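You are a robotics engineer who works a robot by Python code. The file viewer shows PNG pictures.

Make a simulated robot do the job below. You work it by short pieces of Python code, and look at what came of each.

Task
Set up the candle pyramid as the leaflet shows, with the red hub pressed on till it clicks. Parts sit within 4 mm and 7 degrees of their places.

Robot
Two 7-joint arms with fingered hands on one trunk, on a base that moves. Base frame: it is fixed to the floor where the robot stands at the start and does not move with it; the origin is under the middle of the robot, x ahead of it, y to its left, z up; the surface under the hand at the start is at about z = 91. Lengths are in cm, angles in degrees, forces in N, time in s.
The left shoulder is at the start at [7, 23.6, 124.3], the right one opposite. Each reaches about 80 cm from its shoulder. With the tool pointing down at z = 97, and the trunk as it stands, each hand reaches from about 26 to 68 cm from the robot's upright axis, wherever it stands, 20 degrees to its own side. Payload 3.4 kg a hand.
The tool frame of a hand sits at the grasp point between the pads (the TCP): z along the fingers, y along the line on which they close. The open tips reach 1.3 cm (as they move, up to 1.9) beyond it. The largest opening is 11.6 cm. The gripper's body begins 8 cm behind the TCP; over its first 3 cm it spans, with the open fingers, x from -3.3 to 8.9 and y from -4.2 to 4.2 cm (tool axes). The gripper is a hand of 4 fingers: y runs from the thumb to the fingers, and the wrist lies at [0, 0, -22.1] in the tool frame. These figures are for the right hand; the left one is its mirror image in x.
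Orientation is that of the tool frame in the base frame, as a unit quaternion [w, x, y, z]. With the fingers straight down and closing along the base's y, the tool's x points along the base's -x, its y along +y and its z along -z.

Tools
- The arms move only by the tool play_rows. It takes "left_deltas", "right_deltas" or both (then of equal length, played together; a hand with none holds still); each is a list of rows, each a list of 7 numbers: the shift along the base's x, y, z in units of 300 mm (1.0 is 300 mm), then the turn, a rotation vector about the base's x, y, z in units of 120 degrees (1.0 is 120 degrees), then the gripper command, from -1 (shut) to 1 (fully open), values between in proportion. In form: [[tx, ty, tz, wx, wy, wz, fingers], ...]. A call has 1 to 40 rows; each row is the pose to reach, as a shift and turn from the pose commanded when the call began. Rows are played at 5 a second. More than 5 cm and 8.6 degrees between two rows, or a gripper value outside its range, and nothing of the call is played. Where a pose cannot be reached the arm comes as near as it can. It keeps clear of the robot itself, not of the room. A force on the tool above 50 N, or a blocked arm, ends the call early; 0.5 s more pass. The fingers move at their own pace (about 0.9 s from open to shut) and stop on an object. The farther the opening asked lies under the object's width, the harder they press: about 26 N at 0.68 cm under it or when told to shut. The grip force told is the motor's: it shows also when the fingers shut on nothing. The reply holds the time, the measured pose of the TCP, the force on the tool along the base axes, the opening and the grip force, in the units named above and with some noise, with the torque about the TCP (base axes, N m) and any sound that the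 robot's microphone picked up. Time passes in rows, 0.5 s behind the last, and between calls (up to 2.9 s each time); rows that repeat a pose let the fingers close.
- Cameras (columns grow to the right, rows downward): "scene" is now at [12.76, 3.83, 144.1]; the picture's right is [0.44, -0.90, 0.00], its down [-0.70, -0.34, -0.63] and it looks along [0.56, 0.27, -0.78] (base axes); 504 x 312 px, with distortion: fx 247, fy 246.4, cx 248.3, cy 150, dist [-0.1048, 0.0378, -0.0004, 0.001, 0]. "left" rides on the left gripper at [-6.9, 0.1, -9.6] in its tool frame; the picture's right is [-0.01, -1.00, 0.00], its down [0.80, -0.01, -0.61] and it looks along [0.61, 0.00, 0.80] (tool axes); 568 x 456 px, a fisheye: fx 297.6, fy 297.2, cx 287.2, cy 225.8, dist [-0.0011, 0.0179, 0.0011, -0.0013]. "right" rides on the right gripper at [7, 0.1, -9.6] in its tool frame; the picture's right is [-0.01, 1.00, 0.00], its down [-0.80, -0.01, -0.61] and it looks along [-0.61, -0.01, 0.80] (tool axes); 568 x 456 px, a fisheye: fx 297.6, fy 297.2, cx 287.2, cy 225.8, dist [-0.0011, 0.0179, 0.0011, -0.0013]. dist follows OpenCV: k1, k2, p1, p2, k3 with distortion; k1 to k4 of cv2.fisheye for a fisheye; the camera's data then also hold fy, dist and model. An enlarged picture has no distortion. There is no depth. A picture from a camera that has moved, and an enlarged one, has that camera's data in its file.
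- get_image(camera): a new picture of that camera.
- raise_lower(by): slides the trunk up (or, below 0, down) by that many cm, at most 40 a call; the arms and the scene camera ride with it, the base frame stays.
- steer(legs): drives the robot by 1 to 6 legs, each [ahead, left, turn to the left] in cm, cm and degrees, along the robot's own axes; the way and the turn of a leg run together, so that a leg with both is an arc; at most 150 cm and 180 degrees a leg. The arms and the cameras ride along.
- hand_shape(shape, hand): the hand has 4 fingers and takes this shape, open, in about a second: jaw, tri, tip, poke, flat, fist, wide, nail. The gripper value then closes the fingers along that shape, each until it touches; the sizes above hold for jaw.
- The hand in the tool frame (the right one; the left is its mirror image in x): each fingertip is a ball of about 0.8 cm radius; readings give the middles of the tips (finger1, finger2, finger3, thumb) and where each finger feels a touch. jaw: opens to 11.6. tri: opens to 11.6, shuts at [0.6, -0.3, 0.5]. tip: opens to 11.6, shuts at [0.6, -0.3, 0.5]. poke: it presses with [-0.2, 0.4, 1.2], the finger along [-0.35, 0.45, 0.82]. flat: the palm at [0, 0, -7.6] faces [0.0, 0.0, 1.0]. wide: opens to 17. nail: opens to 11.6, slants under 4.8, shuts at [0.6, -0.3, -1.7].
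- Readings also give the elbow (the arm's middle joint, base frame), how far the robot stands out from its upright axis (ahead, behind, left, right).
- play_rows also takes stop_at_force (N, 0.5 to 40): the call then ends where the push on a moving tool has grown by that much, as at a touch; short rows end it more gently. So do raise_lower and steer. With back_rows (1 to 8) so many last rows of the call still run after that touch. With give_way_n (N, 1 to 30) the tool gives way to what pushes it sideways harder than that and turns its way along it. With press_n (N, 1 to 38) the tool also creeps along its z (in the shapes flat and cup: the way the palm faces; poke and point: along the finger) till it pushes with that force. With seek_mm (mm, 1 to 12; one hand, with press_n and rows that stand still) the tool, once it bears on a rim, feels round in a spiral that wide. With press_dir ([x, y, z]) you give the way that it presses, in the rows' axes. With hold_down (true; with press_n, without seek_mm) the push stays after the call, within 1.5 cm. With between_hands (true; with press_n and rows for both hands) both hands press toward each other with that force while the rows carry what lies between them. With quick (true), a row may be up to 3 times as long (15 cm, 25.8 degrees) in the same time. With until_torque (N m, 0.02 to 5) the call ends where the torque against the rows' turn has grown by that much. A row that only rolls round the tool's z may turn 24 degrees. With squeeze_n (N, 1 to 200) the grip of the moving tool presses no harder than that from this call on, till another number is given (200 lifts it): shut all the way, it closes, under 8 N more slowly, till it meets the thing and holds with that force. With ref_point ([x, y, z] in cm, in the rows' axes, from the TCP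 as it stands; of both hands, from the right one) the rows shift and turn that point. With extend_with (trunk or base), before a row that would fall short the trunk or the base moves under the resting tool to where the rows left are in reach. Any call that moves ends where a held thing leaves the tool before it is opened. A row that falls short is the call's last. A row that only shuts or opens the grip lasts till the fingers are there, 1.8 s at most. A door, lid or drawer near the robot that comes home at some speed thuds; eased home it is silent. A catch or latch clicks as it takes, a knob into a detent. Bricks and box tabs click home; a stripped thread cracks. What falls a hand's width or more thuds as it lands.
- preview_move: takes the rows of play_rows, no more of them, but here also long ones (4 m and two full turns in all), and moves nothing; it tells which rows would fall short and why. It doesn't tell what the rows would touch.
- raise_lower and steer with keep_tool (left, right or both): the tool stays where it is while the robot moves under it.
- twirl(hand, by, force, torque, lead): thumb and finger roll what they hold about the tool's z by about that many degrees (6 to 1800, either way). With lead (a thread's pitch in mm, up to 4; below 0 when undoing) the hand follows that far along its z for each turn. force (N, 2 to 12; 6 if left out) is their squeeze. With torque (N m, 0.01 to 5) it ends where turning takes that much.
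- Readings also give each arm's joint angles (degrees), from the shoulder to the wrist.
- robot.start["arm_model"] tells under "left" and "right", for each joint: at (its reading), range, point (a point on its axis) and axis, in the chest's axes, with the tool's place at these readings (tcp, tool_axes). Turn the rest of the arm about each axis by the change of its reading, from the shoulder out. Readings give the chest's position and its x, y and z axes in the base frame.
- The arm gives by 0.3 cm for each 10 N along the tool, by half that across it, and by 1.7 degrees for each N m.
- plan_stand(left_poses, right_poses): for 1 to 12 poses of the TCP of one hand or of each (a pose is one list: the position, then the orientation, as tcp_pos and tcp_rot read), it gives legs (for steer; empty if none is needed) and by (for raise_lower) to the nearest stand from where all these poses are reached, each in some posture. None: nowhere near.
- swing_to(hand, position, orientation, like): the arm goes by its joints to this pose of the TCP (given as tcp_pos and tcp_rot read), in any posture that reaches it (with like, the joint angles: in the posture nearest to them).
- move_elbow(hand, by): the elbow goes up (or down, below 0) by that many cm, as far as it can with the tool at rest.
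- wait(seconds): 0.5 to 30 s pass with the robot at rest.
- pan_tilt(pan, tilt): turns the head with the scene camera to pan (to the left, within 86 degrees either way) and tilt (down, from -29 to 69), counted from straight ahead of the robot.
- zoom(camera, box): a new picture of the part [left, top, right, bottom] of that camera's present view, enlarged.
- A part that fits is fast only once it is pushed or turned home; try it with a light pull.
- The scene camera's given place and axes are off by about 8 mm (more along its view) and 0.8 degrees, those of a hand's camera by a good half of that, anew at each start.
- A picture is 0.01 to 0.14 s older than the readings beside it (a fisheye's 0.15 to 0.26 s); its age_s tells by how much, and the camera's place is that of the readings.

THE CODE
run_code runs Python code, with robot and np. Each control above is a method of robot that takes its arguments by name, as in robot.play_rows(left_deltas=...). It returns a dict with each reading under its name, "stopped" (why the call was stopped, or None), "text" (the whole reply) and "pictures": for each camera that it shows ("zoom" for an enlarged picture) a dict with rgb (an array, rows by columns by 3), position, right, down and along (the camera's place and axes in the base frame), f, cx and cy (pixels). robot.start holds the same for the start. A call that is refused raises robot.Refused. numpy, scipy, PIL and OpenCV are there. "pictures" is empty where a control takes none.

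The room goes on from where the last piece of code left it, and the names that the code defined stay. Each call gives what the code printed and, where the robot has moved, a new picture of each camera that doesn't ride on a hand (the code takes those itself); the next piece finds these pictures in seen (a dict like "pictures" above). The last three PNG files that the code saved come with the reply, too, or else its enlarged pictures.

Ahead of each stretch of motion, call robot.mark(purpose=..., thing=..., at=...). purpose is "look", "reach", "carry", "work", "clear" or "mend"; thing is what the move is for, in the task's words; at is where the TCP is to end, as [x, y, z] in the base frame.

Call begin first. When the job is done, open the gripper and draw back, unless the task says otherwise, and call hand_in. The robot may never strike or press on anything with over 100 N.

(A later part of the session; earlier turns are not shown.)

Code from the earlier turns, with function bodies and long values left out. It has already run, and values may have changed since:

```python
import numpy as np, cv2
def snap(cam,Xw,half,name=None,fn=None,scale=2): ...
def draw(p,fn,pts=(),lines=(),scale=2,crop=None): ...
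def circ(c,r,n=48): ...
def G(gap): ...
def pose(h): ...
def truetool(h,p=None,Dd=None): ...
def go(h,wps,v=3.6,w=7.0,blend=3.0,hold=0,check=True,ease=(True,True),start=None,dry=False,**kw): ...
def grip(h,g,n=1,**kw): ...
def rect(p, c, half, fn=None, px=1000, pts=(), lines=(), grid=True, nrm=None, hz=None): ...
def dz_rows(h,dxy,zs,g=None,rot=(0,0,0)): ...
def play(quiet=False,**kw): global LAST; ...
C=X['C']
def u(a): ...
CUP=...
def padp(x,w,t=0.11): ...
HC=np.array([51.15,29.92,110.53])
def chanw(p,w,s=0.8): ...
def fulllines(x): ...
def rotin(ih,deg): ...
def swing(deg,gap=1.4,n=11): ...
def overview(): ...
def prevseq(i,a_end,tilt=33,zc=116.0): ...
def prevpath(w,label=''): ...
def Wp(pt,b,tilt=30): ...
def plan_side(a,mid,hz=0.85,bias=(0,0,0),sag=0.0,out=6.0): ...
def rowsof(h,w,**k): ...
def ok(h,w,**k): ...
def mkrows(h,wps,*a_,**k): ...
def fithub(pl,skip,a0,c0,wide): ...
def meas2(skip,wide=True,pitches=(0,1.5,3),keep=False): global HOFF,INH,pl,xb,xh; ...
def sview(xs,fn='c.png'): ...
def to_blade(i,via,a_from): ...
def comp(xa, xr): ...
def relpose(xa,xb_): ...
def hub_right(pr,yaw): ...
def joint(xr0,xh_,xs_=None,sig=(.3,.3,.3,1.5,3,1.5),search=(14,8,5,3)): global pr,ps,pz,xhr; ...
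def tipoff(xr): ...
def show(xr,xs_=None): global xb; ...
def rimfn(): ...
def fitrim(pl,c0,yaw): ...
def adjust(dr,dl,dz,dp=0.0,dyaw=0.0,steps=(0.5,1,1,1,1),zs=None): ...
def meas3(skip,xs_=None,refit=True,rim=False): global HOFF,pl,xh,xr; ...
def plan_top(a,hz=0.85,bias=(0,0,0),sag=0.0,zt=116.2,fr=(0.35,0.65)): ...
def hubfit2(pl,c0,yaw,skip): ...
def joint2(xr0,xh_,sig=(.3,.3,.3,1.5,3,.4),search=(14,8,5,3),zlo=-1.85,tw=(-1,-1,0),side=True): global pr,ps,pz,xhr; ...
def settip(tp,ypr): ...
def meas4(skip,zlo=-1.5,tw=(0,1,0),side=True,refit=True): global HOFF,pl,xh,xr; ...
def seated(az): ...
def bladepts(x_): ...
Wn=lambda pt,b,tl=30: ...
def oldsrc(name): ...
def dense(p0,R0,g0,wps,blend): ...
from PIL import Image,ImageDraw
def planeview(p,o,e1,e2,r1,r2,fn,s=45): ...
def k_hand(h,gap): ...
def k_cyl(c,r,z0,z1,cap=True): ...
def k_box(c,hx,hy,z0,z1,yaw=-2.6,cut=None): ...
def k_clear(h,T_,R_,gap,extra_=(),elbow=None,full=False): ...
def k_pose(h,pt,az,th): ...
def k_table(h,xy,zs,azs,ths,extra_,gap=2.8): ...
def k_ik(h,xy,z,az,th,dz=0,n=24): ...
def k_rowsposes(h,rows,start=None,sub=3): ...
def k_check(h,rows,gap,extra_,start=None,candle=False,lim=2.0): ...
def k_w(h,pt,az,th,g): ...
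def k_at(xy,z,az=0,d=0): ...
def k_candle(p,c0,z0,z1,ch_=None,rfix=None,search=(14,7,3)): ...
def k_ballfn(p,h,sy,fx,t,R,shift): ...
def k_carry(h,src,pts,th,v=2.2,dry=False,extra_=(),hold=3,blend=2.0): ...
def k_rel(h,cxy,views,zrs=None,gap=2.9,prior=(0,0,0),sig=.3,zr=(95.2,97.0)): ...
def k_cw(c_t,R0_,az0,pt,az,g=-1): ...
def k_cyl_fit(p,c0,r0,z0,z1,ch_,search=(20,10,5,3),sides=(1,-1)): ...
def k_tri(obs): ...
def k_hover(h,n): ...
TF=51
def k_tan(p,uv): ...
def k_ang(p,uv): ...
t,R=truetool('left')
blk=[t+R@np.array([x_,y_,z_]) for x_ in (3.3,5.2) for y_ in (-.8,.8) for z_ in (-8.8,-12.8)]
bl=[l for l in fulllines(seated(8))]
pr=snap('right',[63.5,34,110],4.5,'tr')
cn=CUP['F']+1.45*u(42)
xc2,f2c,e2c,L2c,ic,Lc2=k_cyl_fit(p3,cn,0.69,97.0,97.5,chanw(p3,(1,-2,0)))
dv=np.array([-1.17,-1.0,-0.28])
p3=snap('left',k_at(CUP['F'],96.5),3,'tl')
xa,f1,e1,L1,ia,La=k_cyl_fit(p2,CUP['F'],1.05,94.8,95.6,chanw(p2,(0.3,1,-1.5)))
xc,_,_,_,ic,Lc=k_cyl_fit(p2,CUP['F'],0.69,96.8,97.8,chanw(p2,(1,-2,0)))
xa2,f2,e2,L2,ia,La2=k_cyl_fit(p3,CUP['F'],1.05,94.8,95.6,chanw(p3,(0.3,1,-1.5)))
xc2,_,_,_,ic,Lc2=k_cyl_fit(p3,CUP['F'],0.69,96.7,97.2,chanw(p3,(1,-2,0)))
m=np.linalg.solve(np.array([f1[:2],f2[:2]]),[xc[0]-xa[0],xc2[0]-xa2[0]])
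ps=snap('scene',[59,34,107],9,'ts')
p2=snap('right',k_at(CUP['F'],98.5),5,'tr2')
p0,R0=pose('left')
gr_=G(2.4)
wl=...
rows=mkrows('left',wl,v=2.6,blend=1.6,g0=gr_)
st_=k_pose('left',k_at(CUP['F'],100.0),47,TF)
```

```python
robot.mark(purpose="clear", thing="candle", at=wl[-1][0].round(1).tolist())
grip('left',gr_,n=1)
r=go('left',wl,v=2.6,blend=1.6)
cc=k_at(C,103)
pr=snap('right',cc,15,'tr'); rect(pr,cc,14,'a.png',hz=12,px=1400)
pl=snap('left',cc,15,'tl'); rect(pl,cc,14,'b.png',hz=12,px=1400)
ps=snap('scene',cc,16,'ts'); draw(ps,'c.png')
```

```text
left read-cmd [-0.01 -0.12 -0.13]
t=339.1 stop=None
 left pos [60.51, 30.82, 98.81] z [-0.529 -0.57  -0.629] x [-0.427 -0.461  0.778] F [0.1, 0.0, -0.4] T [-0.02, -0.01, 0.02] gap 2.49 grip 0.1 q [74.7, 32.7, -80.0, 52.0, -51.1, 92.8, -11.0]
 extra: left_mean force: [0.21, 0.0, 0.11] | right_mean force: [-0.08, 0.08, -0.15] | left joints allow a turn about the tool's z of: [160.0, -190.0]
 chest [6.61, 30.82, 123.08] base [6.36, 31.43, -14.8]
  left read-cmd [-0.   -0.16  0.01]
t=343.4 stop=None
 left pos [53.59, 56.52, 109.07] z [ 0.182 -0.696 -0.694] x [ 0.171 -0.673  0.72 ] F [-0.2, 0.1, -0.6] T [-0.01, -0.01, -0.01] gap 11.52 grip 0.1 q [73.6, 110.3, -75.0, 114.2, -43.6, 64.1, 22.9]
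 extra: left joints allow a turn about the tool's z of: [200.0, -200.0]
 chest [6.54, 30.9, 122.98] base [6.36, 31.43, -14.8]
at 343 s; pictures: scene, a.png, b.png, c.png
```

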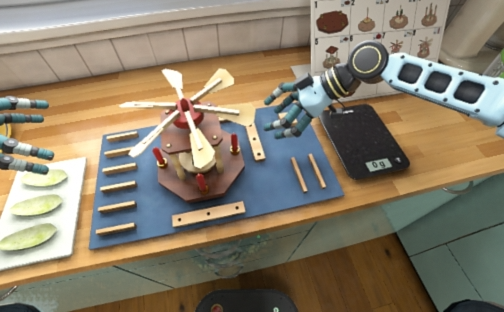

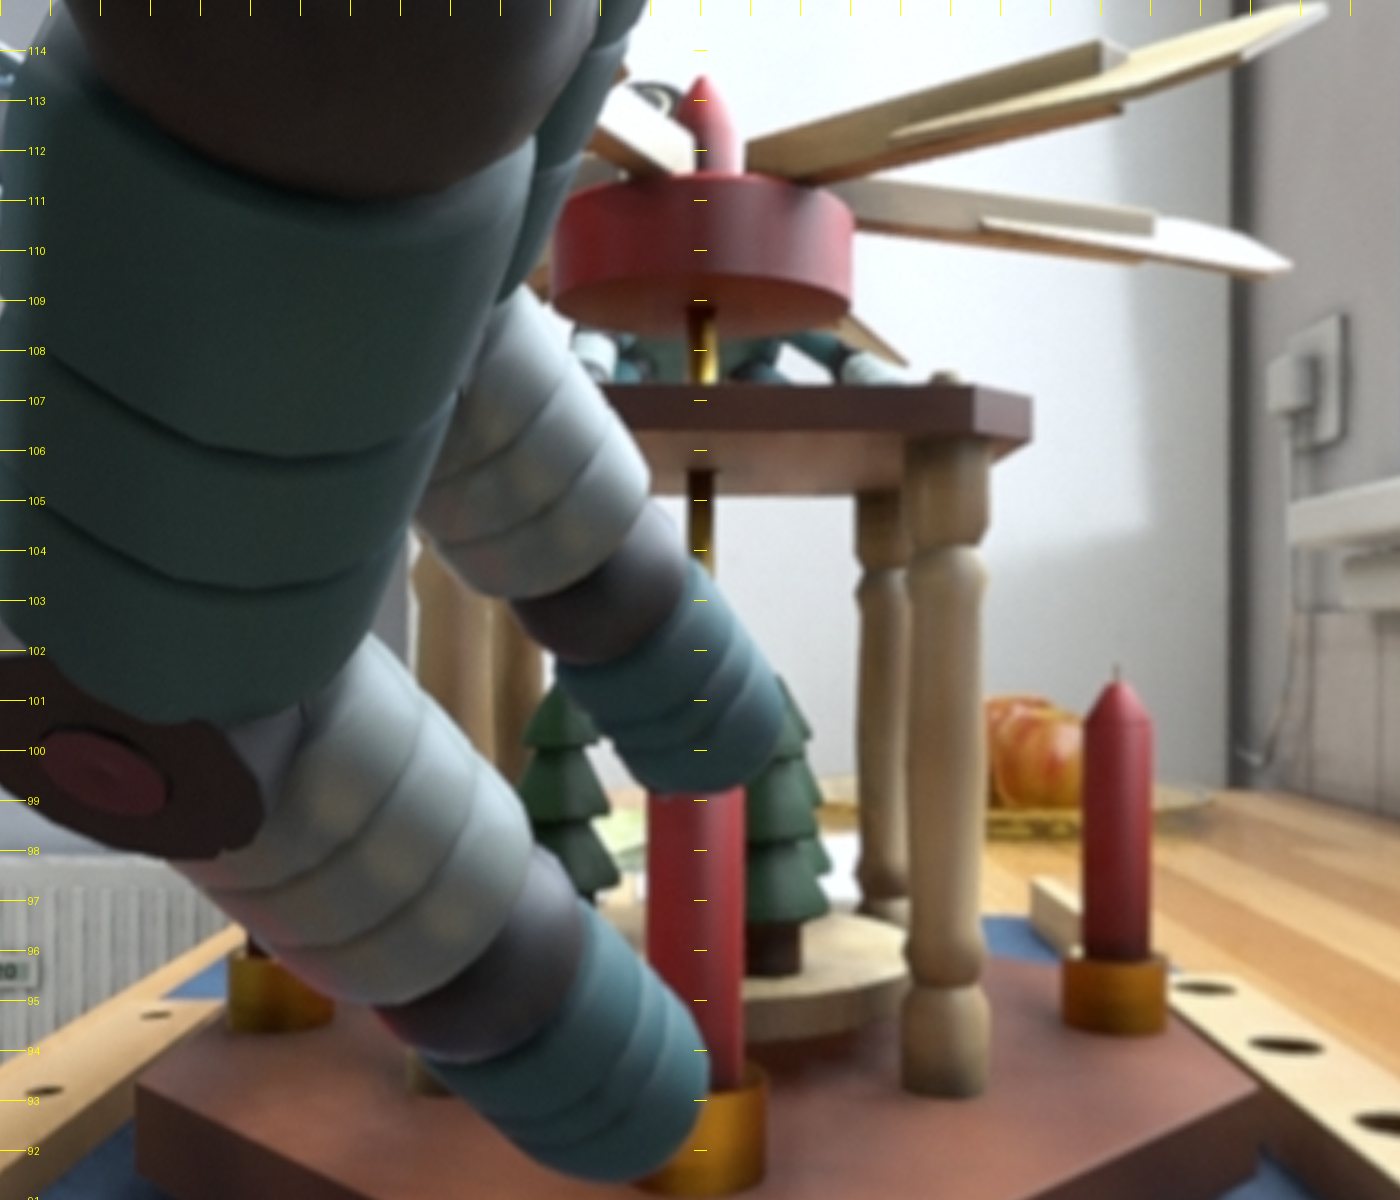

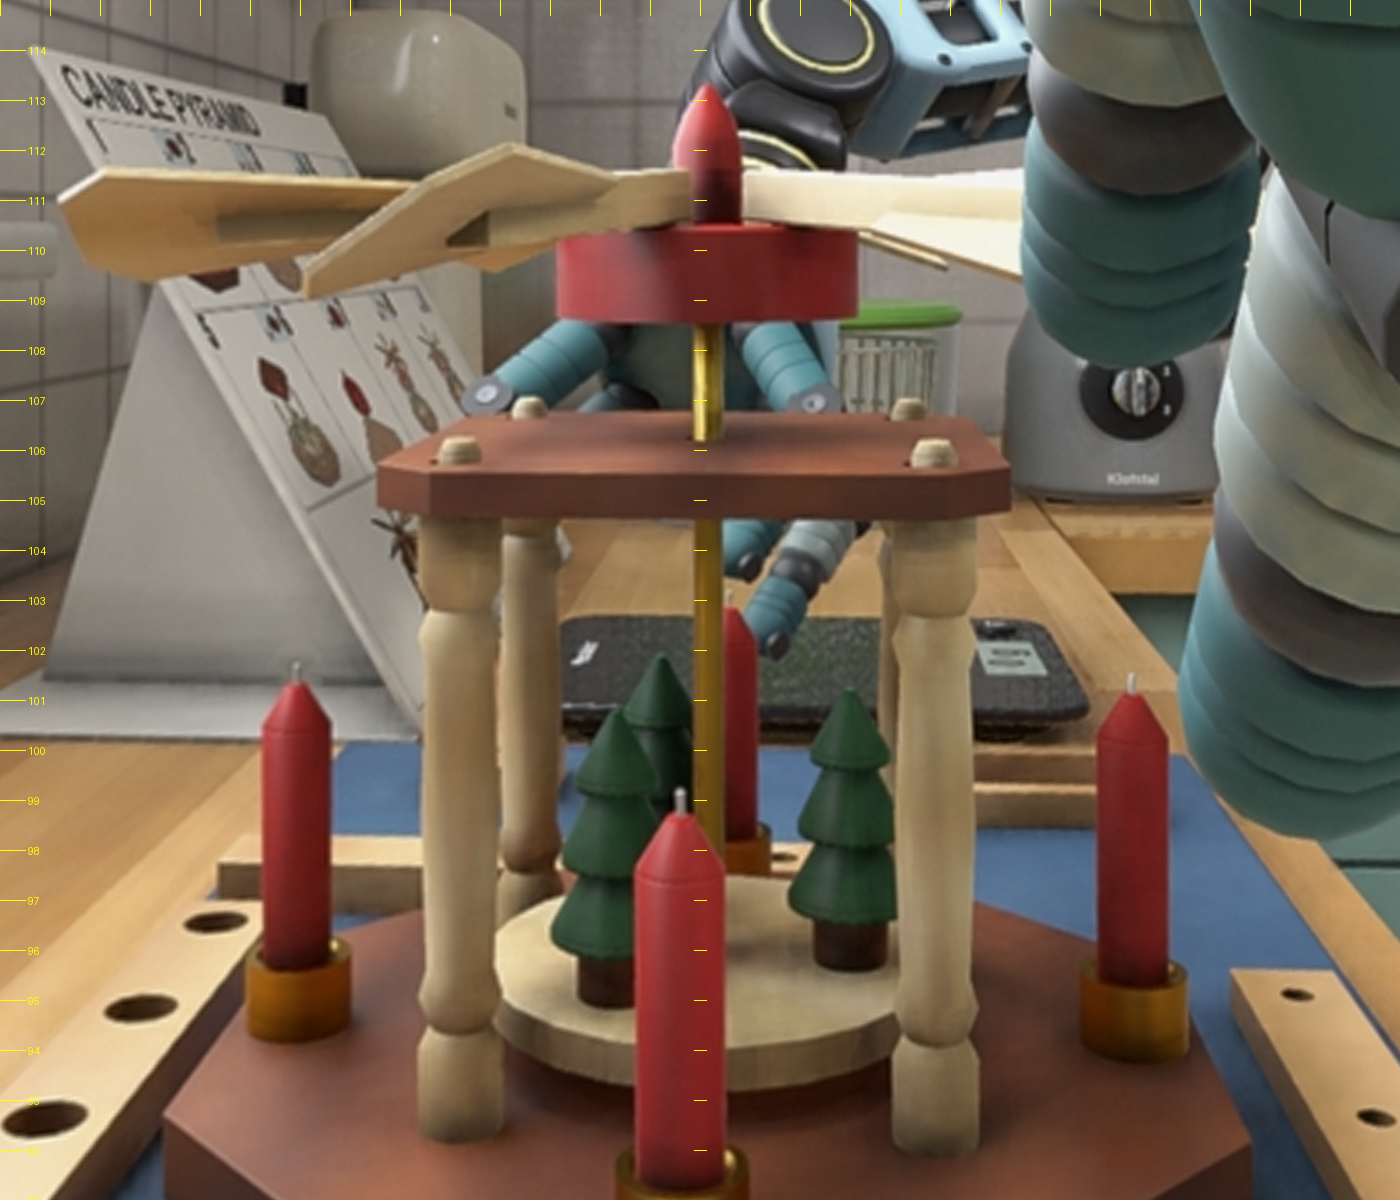

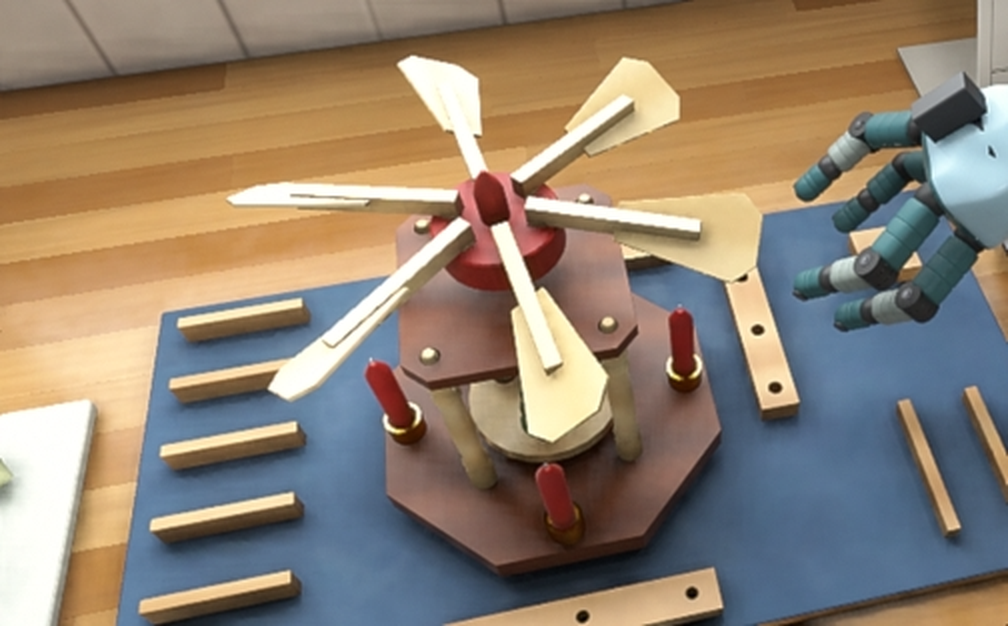

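```python
wr=[k_w('right',[49,4.5,110.5],-112,46,1.0)]
rows=mkrows('right',wr,v=2.6); k_check('right',rows,11.6,['cL','cR','cF','cN'],lim=4)
robot.mark(purpose="clear", thing="candle pyramid", at=wr[-1][0].round(1).tolist())
r=go('right',wr,v=2.6)
cc=k_at(C,103)
pr=snap('right',cc,15,'tr'); rect(pr,cc,14,'a.png',hz=12,px=1400)
pr2=snap('right',HC,7,'tr2'); xhr,ir=hub_right(pr2,8); rect(pr2,HC+[0,0,0.3],6,'b.png',hz=3.2,px=1400)
pl2=snap('left',HC,7,'tl2'); rect(pl2,HC+[0,0,0.3],6,'c.png',hz=3.2,px=1400); print(xhr.round(2))
```

```text
8 rows; 
  right read-cmd [ 0.13  0.01 -0.03]
t=345.8 stop=None
 right pos [48.54, 2.99, 109.36] z [ 0.268  0.668 -0.694] x [-0.257 -0.645 -0.72 ] F [0.5, -0.3, 0.7] T [0.0, 0.01, 0.0] gap 11.45 grip 0.1 q [92.2, 68.4, -89.7, 105.3, 127.5, -61.6, -145.0]
 extra: right joints allow a turn about the tool's z of: [330.0, -30.0]
 chest [6.6, 30.88, 123.11] base [6.36, 31.43, -14.8]
[ 51.11  29.93 110.67   8.     0.     0.  ]
at 346 s; pictures: scene, a.png, b.png, c.png
```

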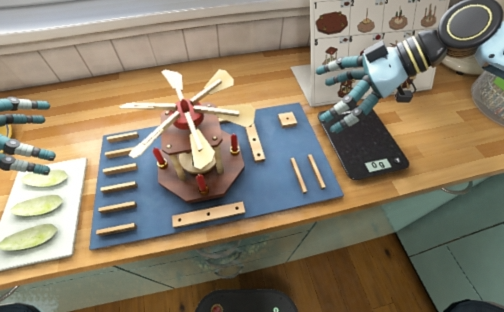

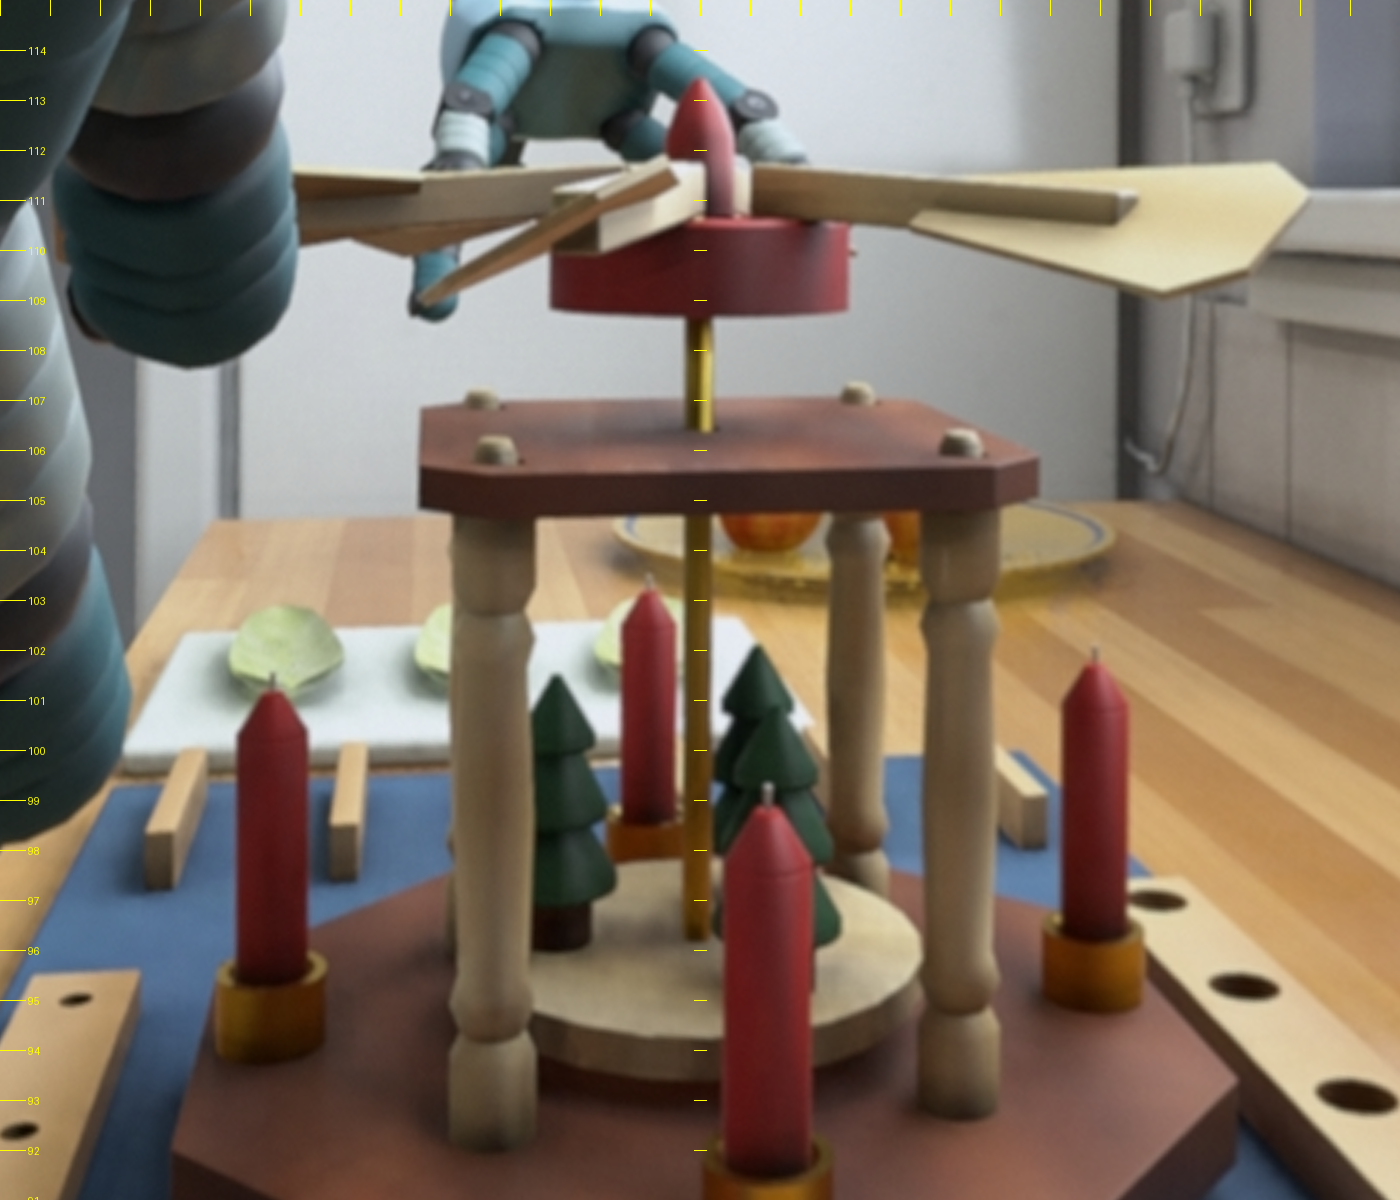

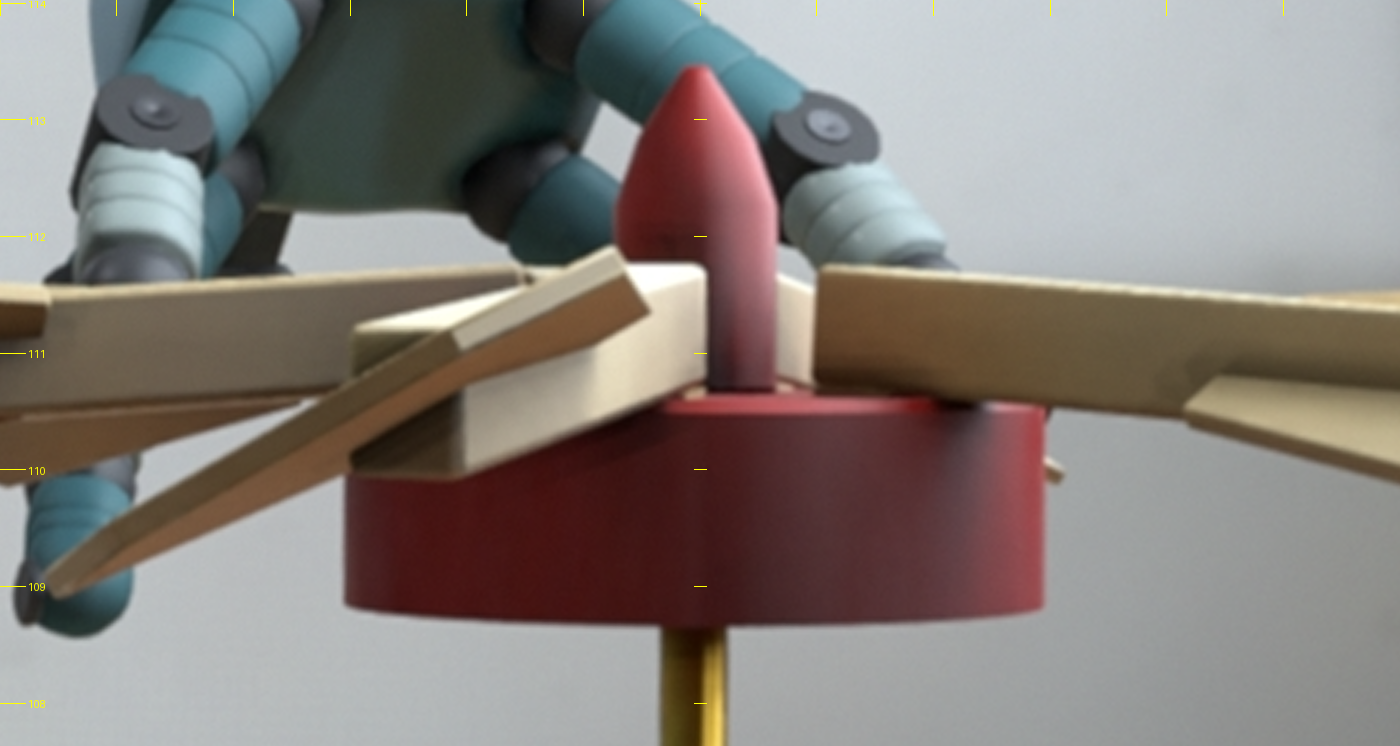

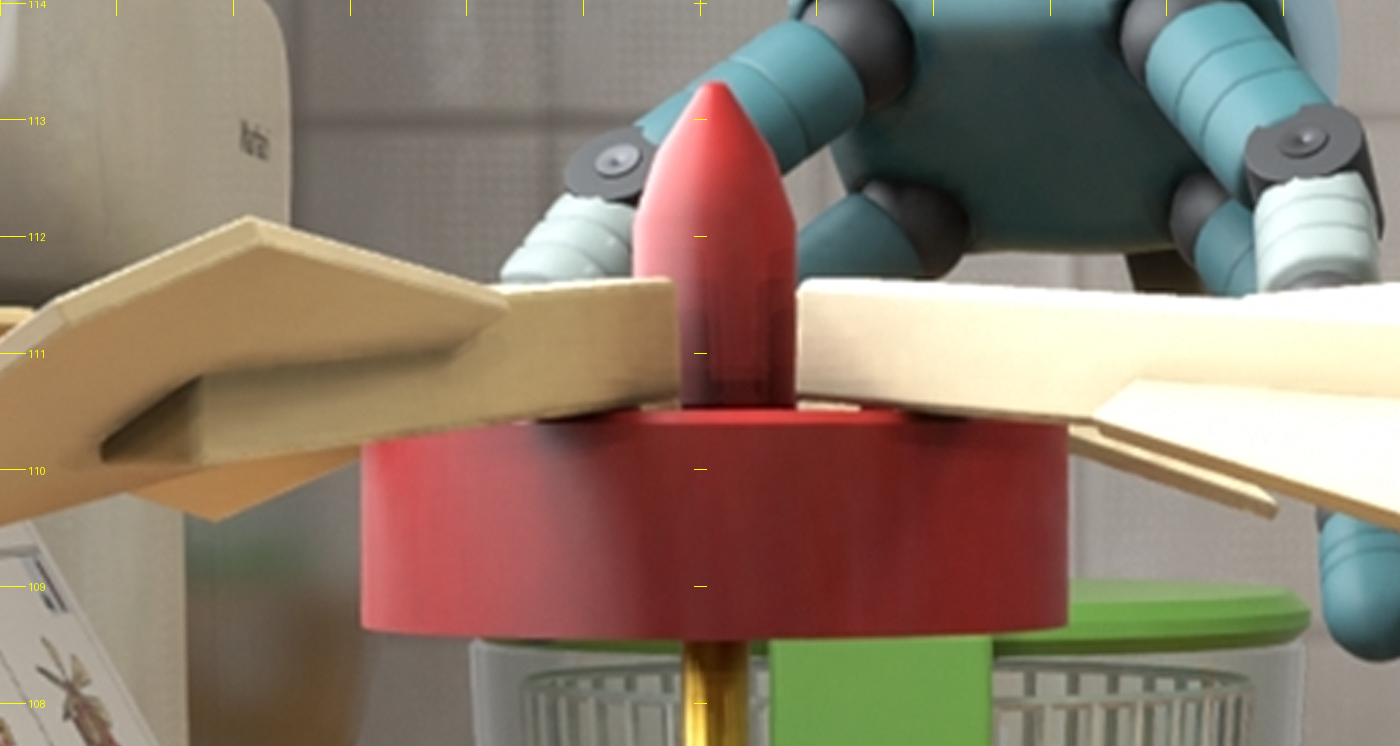

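```python
for n in 'NRLF':
    o=[]
    for cam in ('left','right'):
        p=snap(cam,k_at(CUP[n],98.5),4,'tq')
        x_,f_,e,L,i_=k_candle(p,CUP[n],96.6,100.0,search=(20,10,5,3)); o.append('%s: off %.2f lean %.1f r %.2f (%d/%d)'%(cam,x_[0],x_[2],x_[1],i_['inl'],i_['n']))
        rect(p,k_at(CUP[n],98.3),1.6,'q_%s_%s.png'%(n,cam),hz=4.3,px=600)
    print(n,' | '.join(o))
ims=[Image.open('q_%s_%s.png'%(n,cam)) for cam in ('left','right') for n in 'NRLF']; Wd=sum(i.width for i in ims); sheet=Image.new('RGB',(Wd,ims[0].height)); x0_=0
for i in ims: sheet.paste(i,(x0_,0)); x0_+=i.width
sheet.save('a.png')
ps=snap('scene',HC,14,'ts'); pl=snap('left',HC,14,'tl'); pr=snap('right',HC,14,'tr')
PS=[(padp(6.5,-1.41),padp(9.75,-2.1),(0,1,0)),(padp(9.75,-2.1),padp(10.7,-1.25),(-1,1,0)),(padp(10.7,-1.25),padp(10.7,1.25),(-1,0,0)),(padp(10.7,1.25),padp(9.75,2.1),(-1,-1,0)),(padp(6.5,1.41),padp(9.75,2.1),(0,-1,0))]
LN=[l for k in range(6) for l in fulllines(seated(8+60*k))]
draw(ps,'b.png',lines=LN); rect(pl,HC,14,'c.png',hz=3.5,px=1800,lines=LN)
```

```text
N left: off -0.21 lean 0.1 r 0.70 (86/86) | right: off 0.07 lean -0.2 r 0.69 (86/86)
R left: off -0.09 lean 0.3 r 0.77 (80/86) | right: off 0.12 lean -0.2 r 0.69 (78/86)
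L left: off -0.13 lean 0.1 r 0.70 (77/86) | right: off 0.08 lean -0.3 r 0.69 (86/86)
F left: off -0.07 lean 0.1 r 0.70 (86/86) | right: off 0.13 lean -0.3 r 0.69 (86/86)
at 346 s; pictures: a.png, b.png, c.png
```

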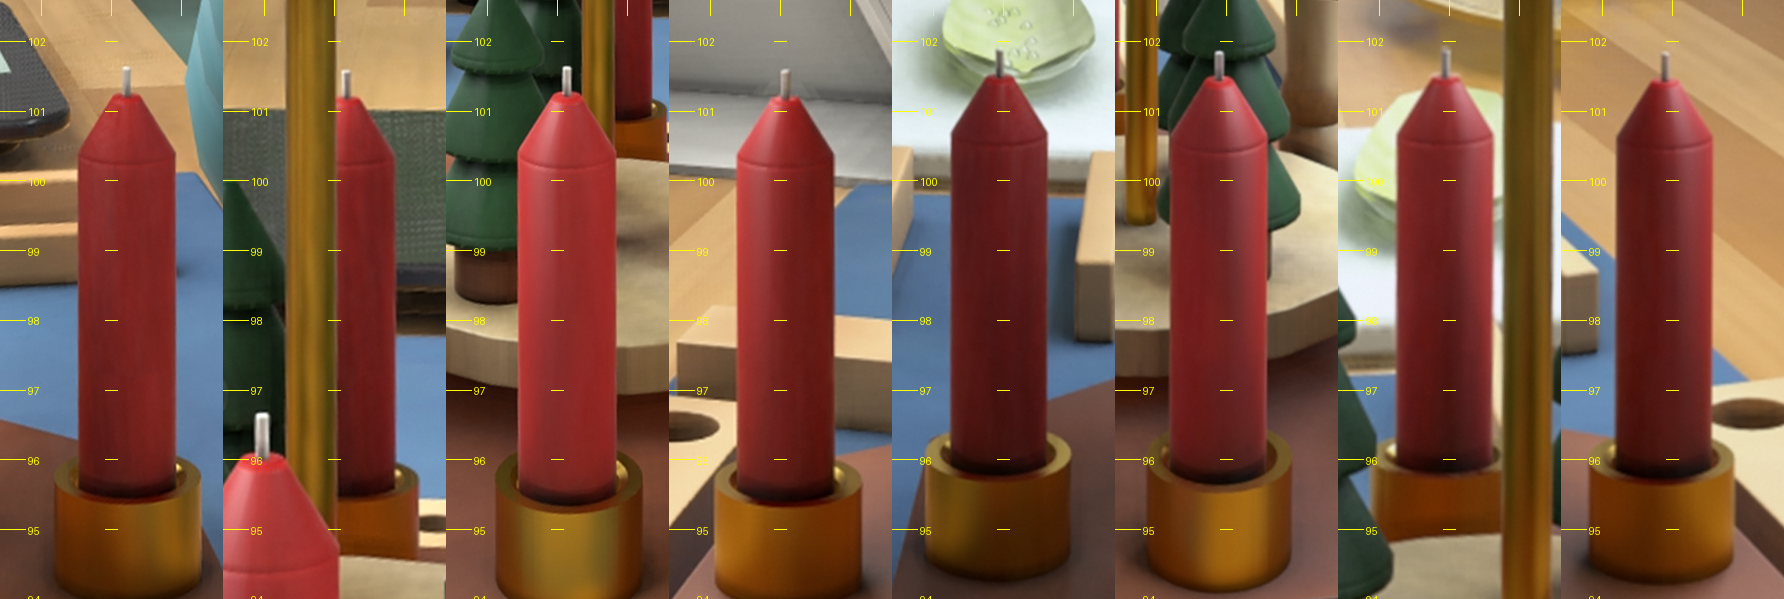

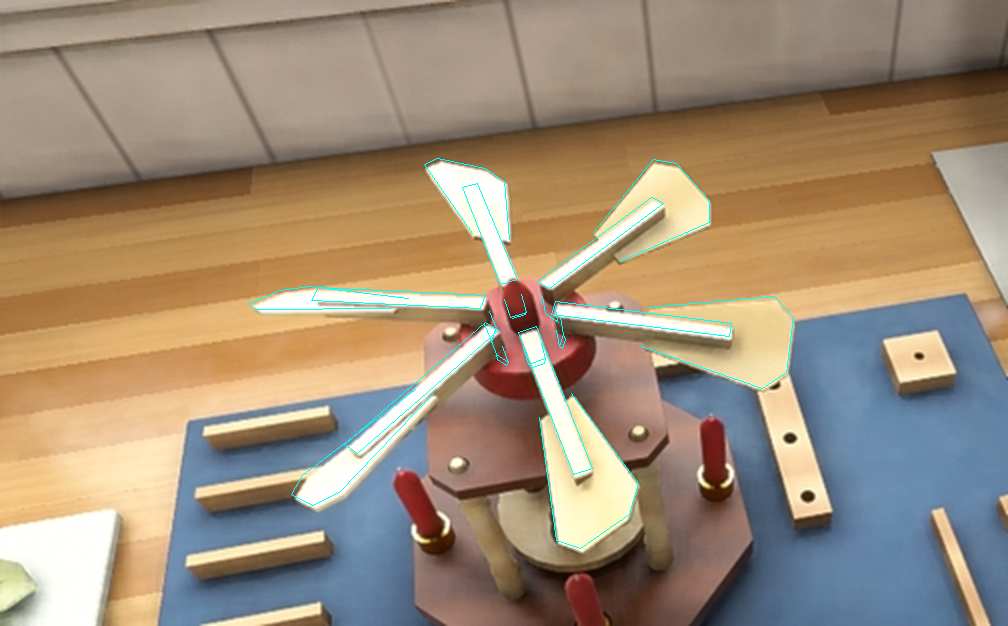

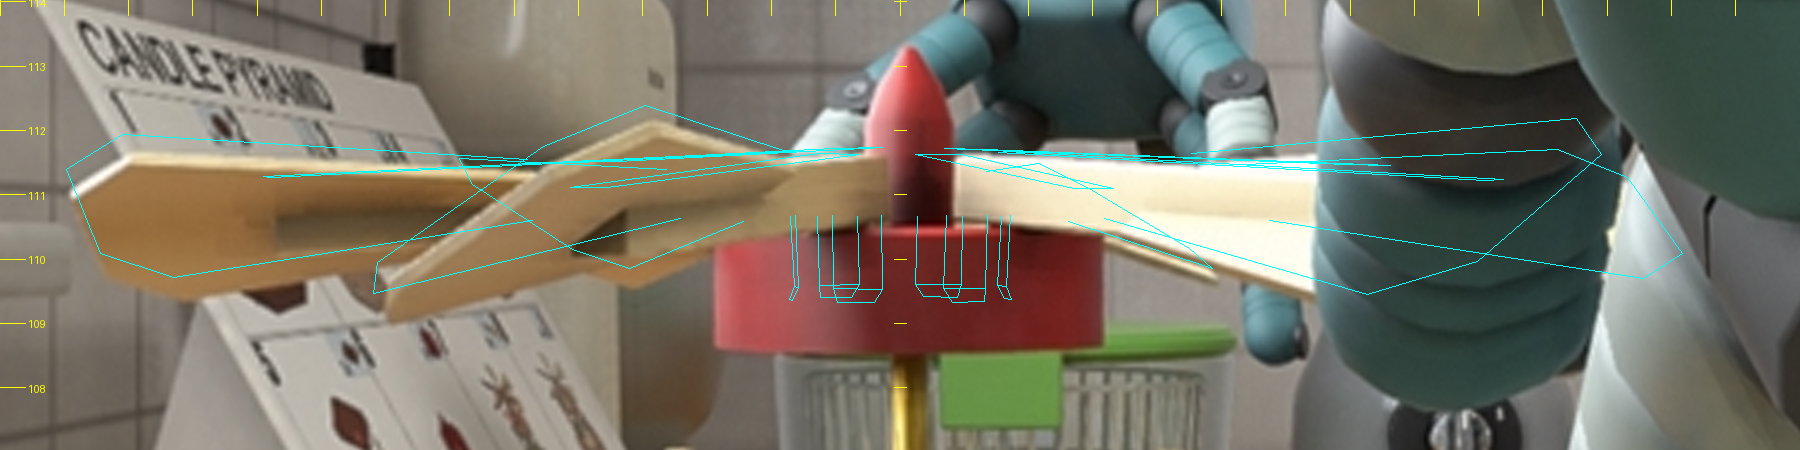

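Request:
hand_in()

```text
Handed in.
```

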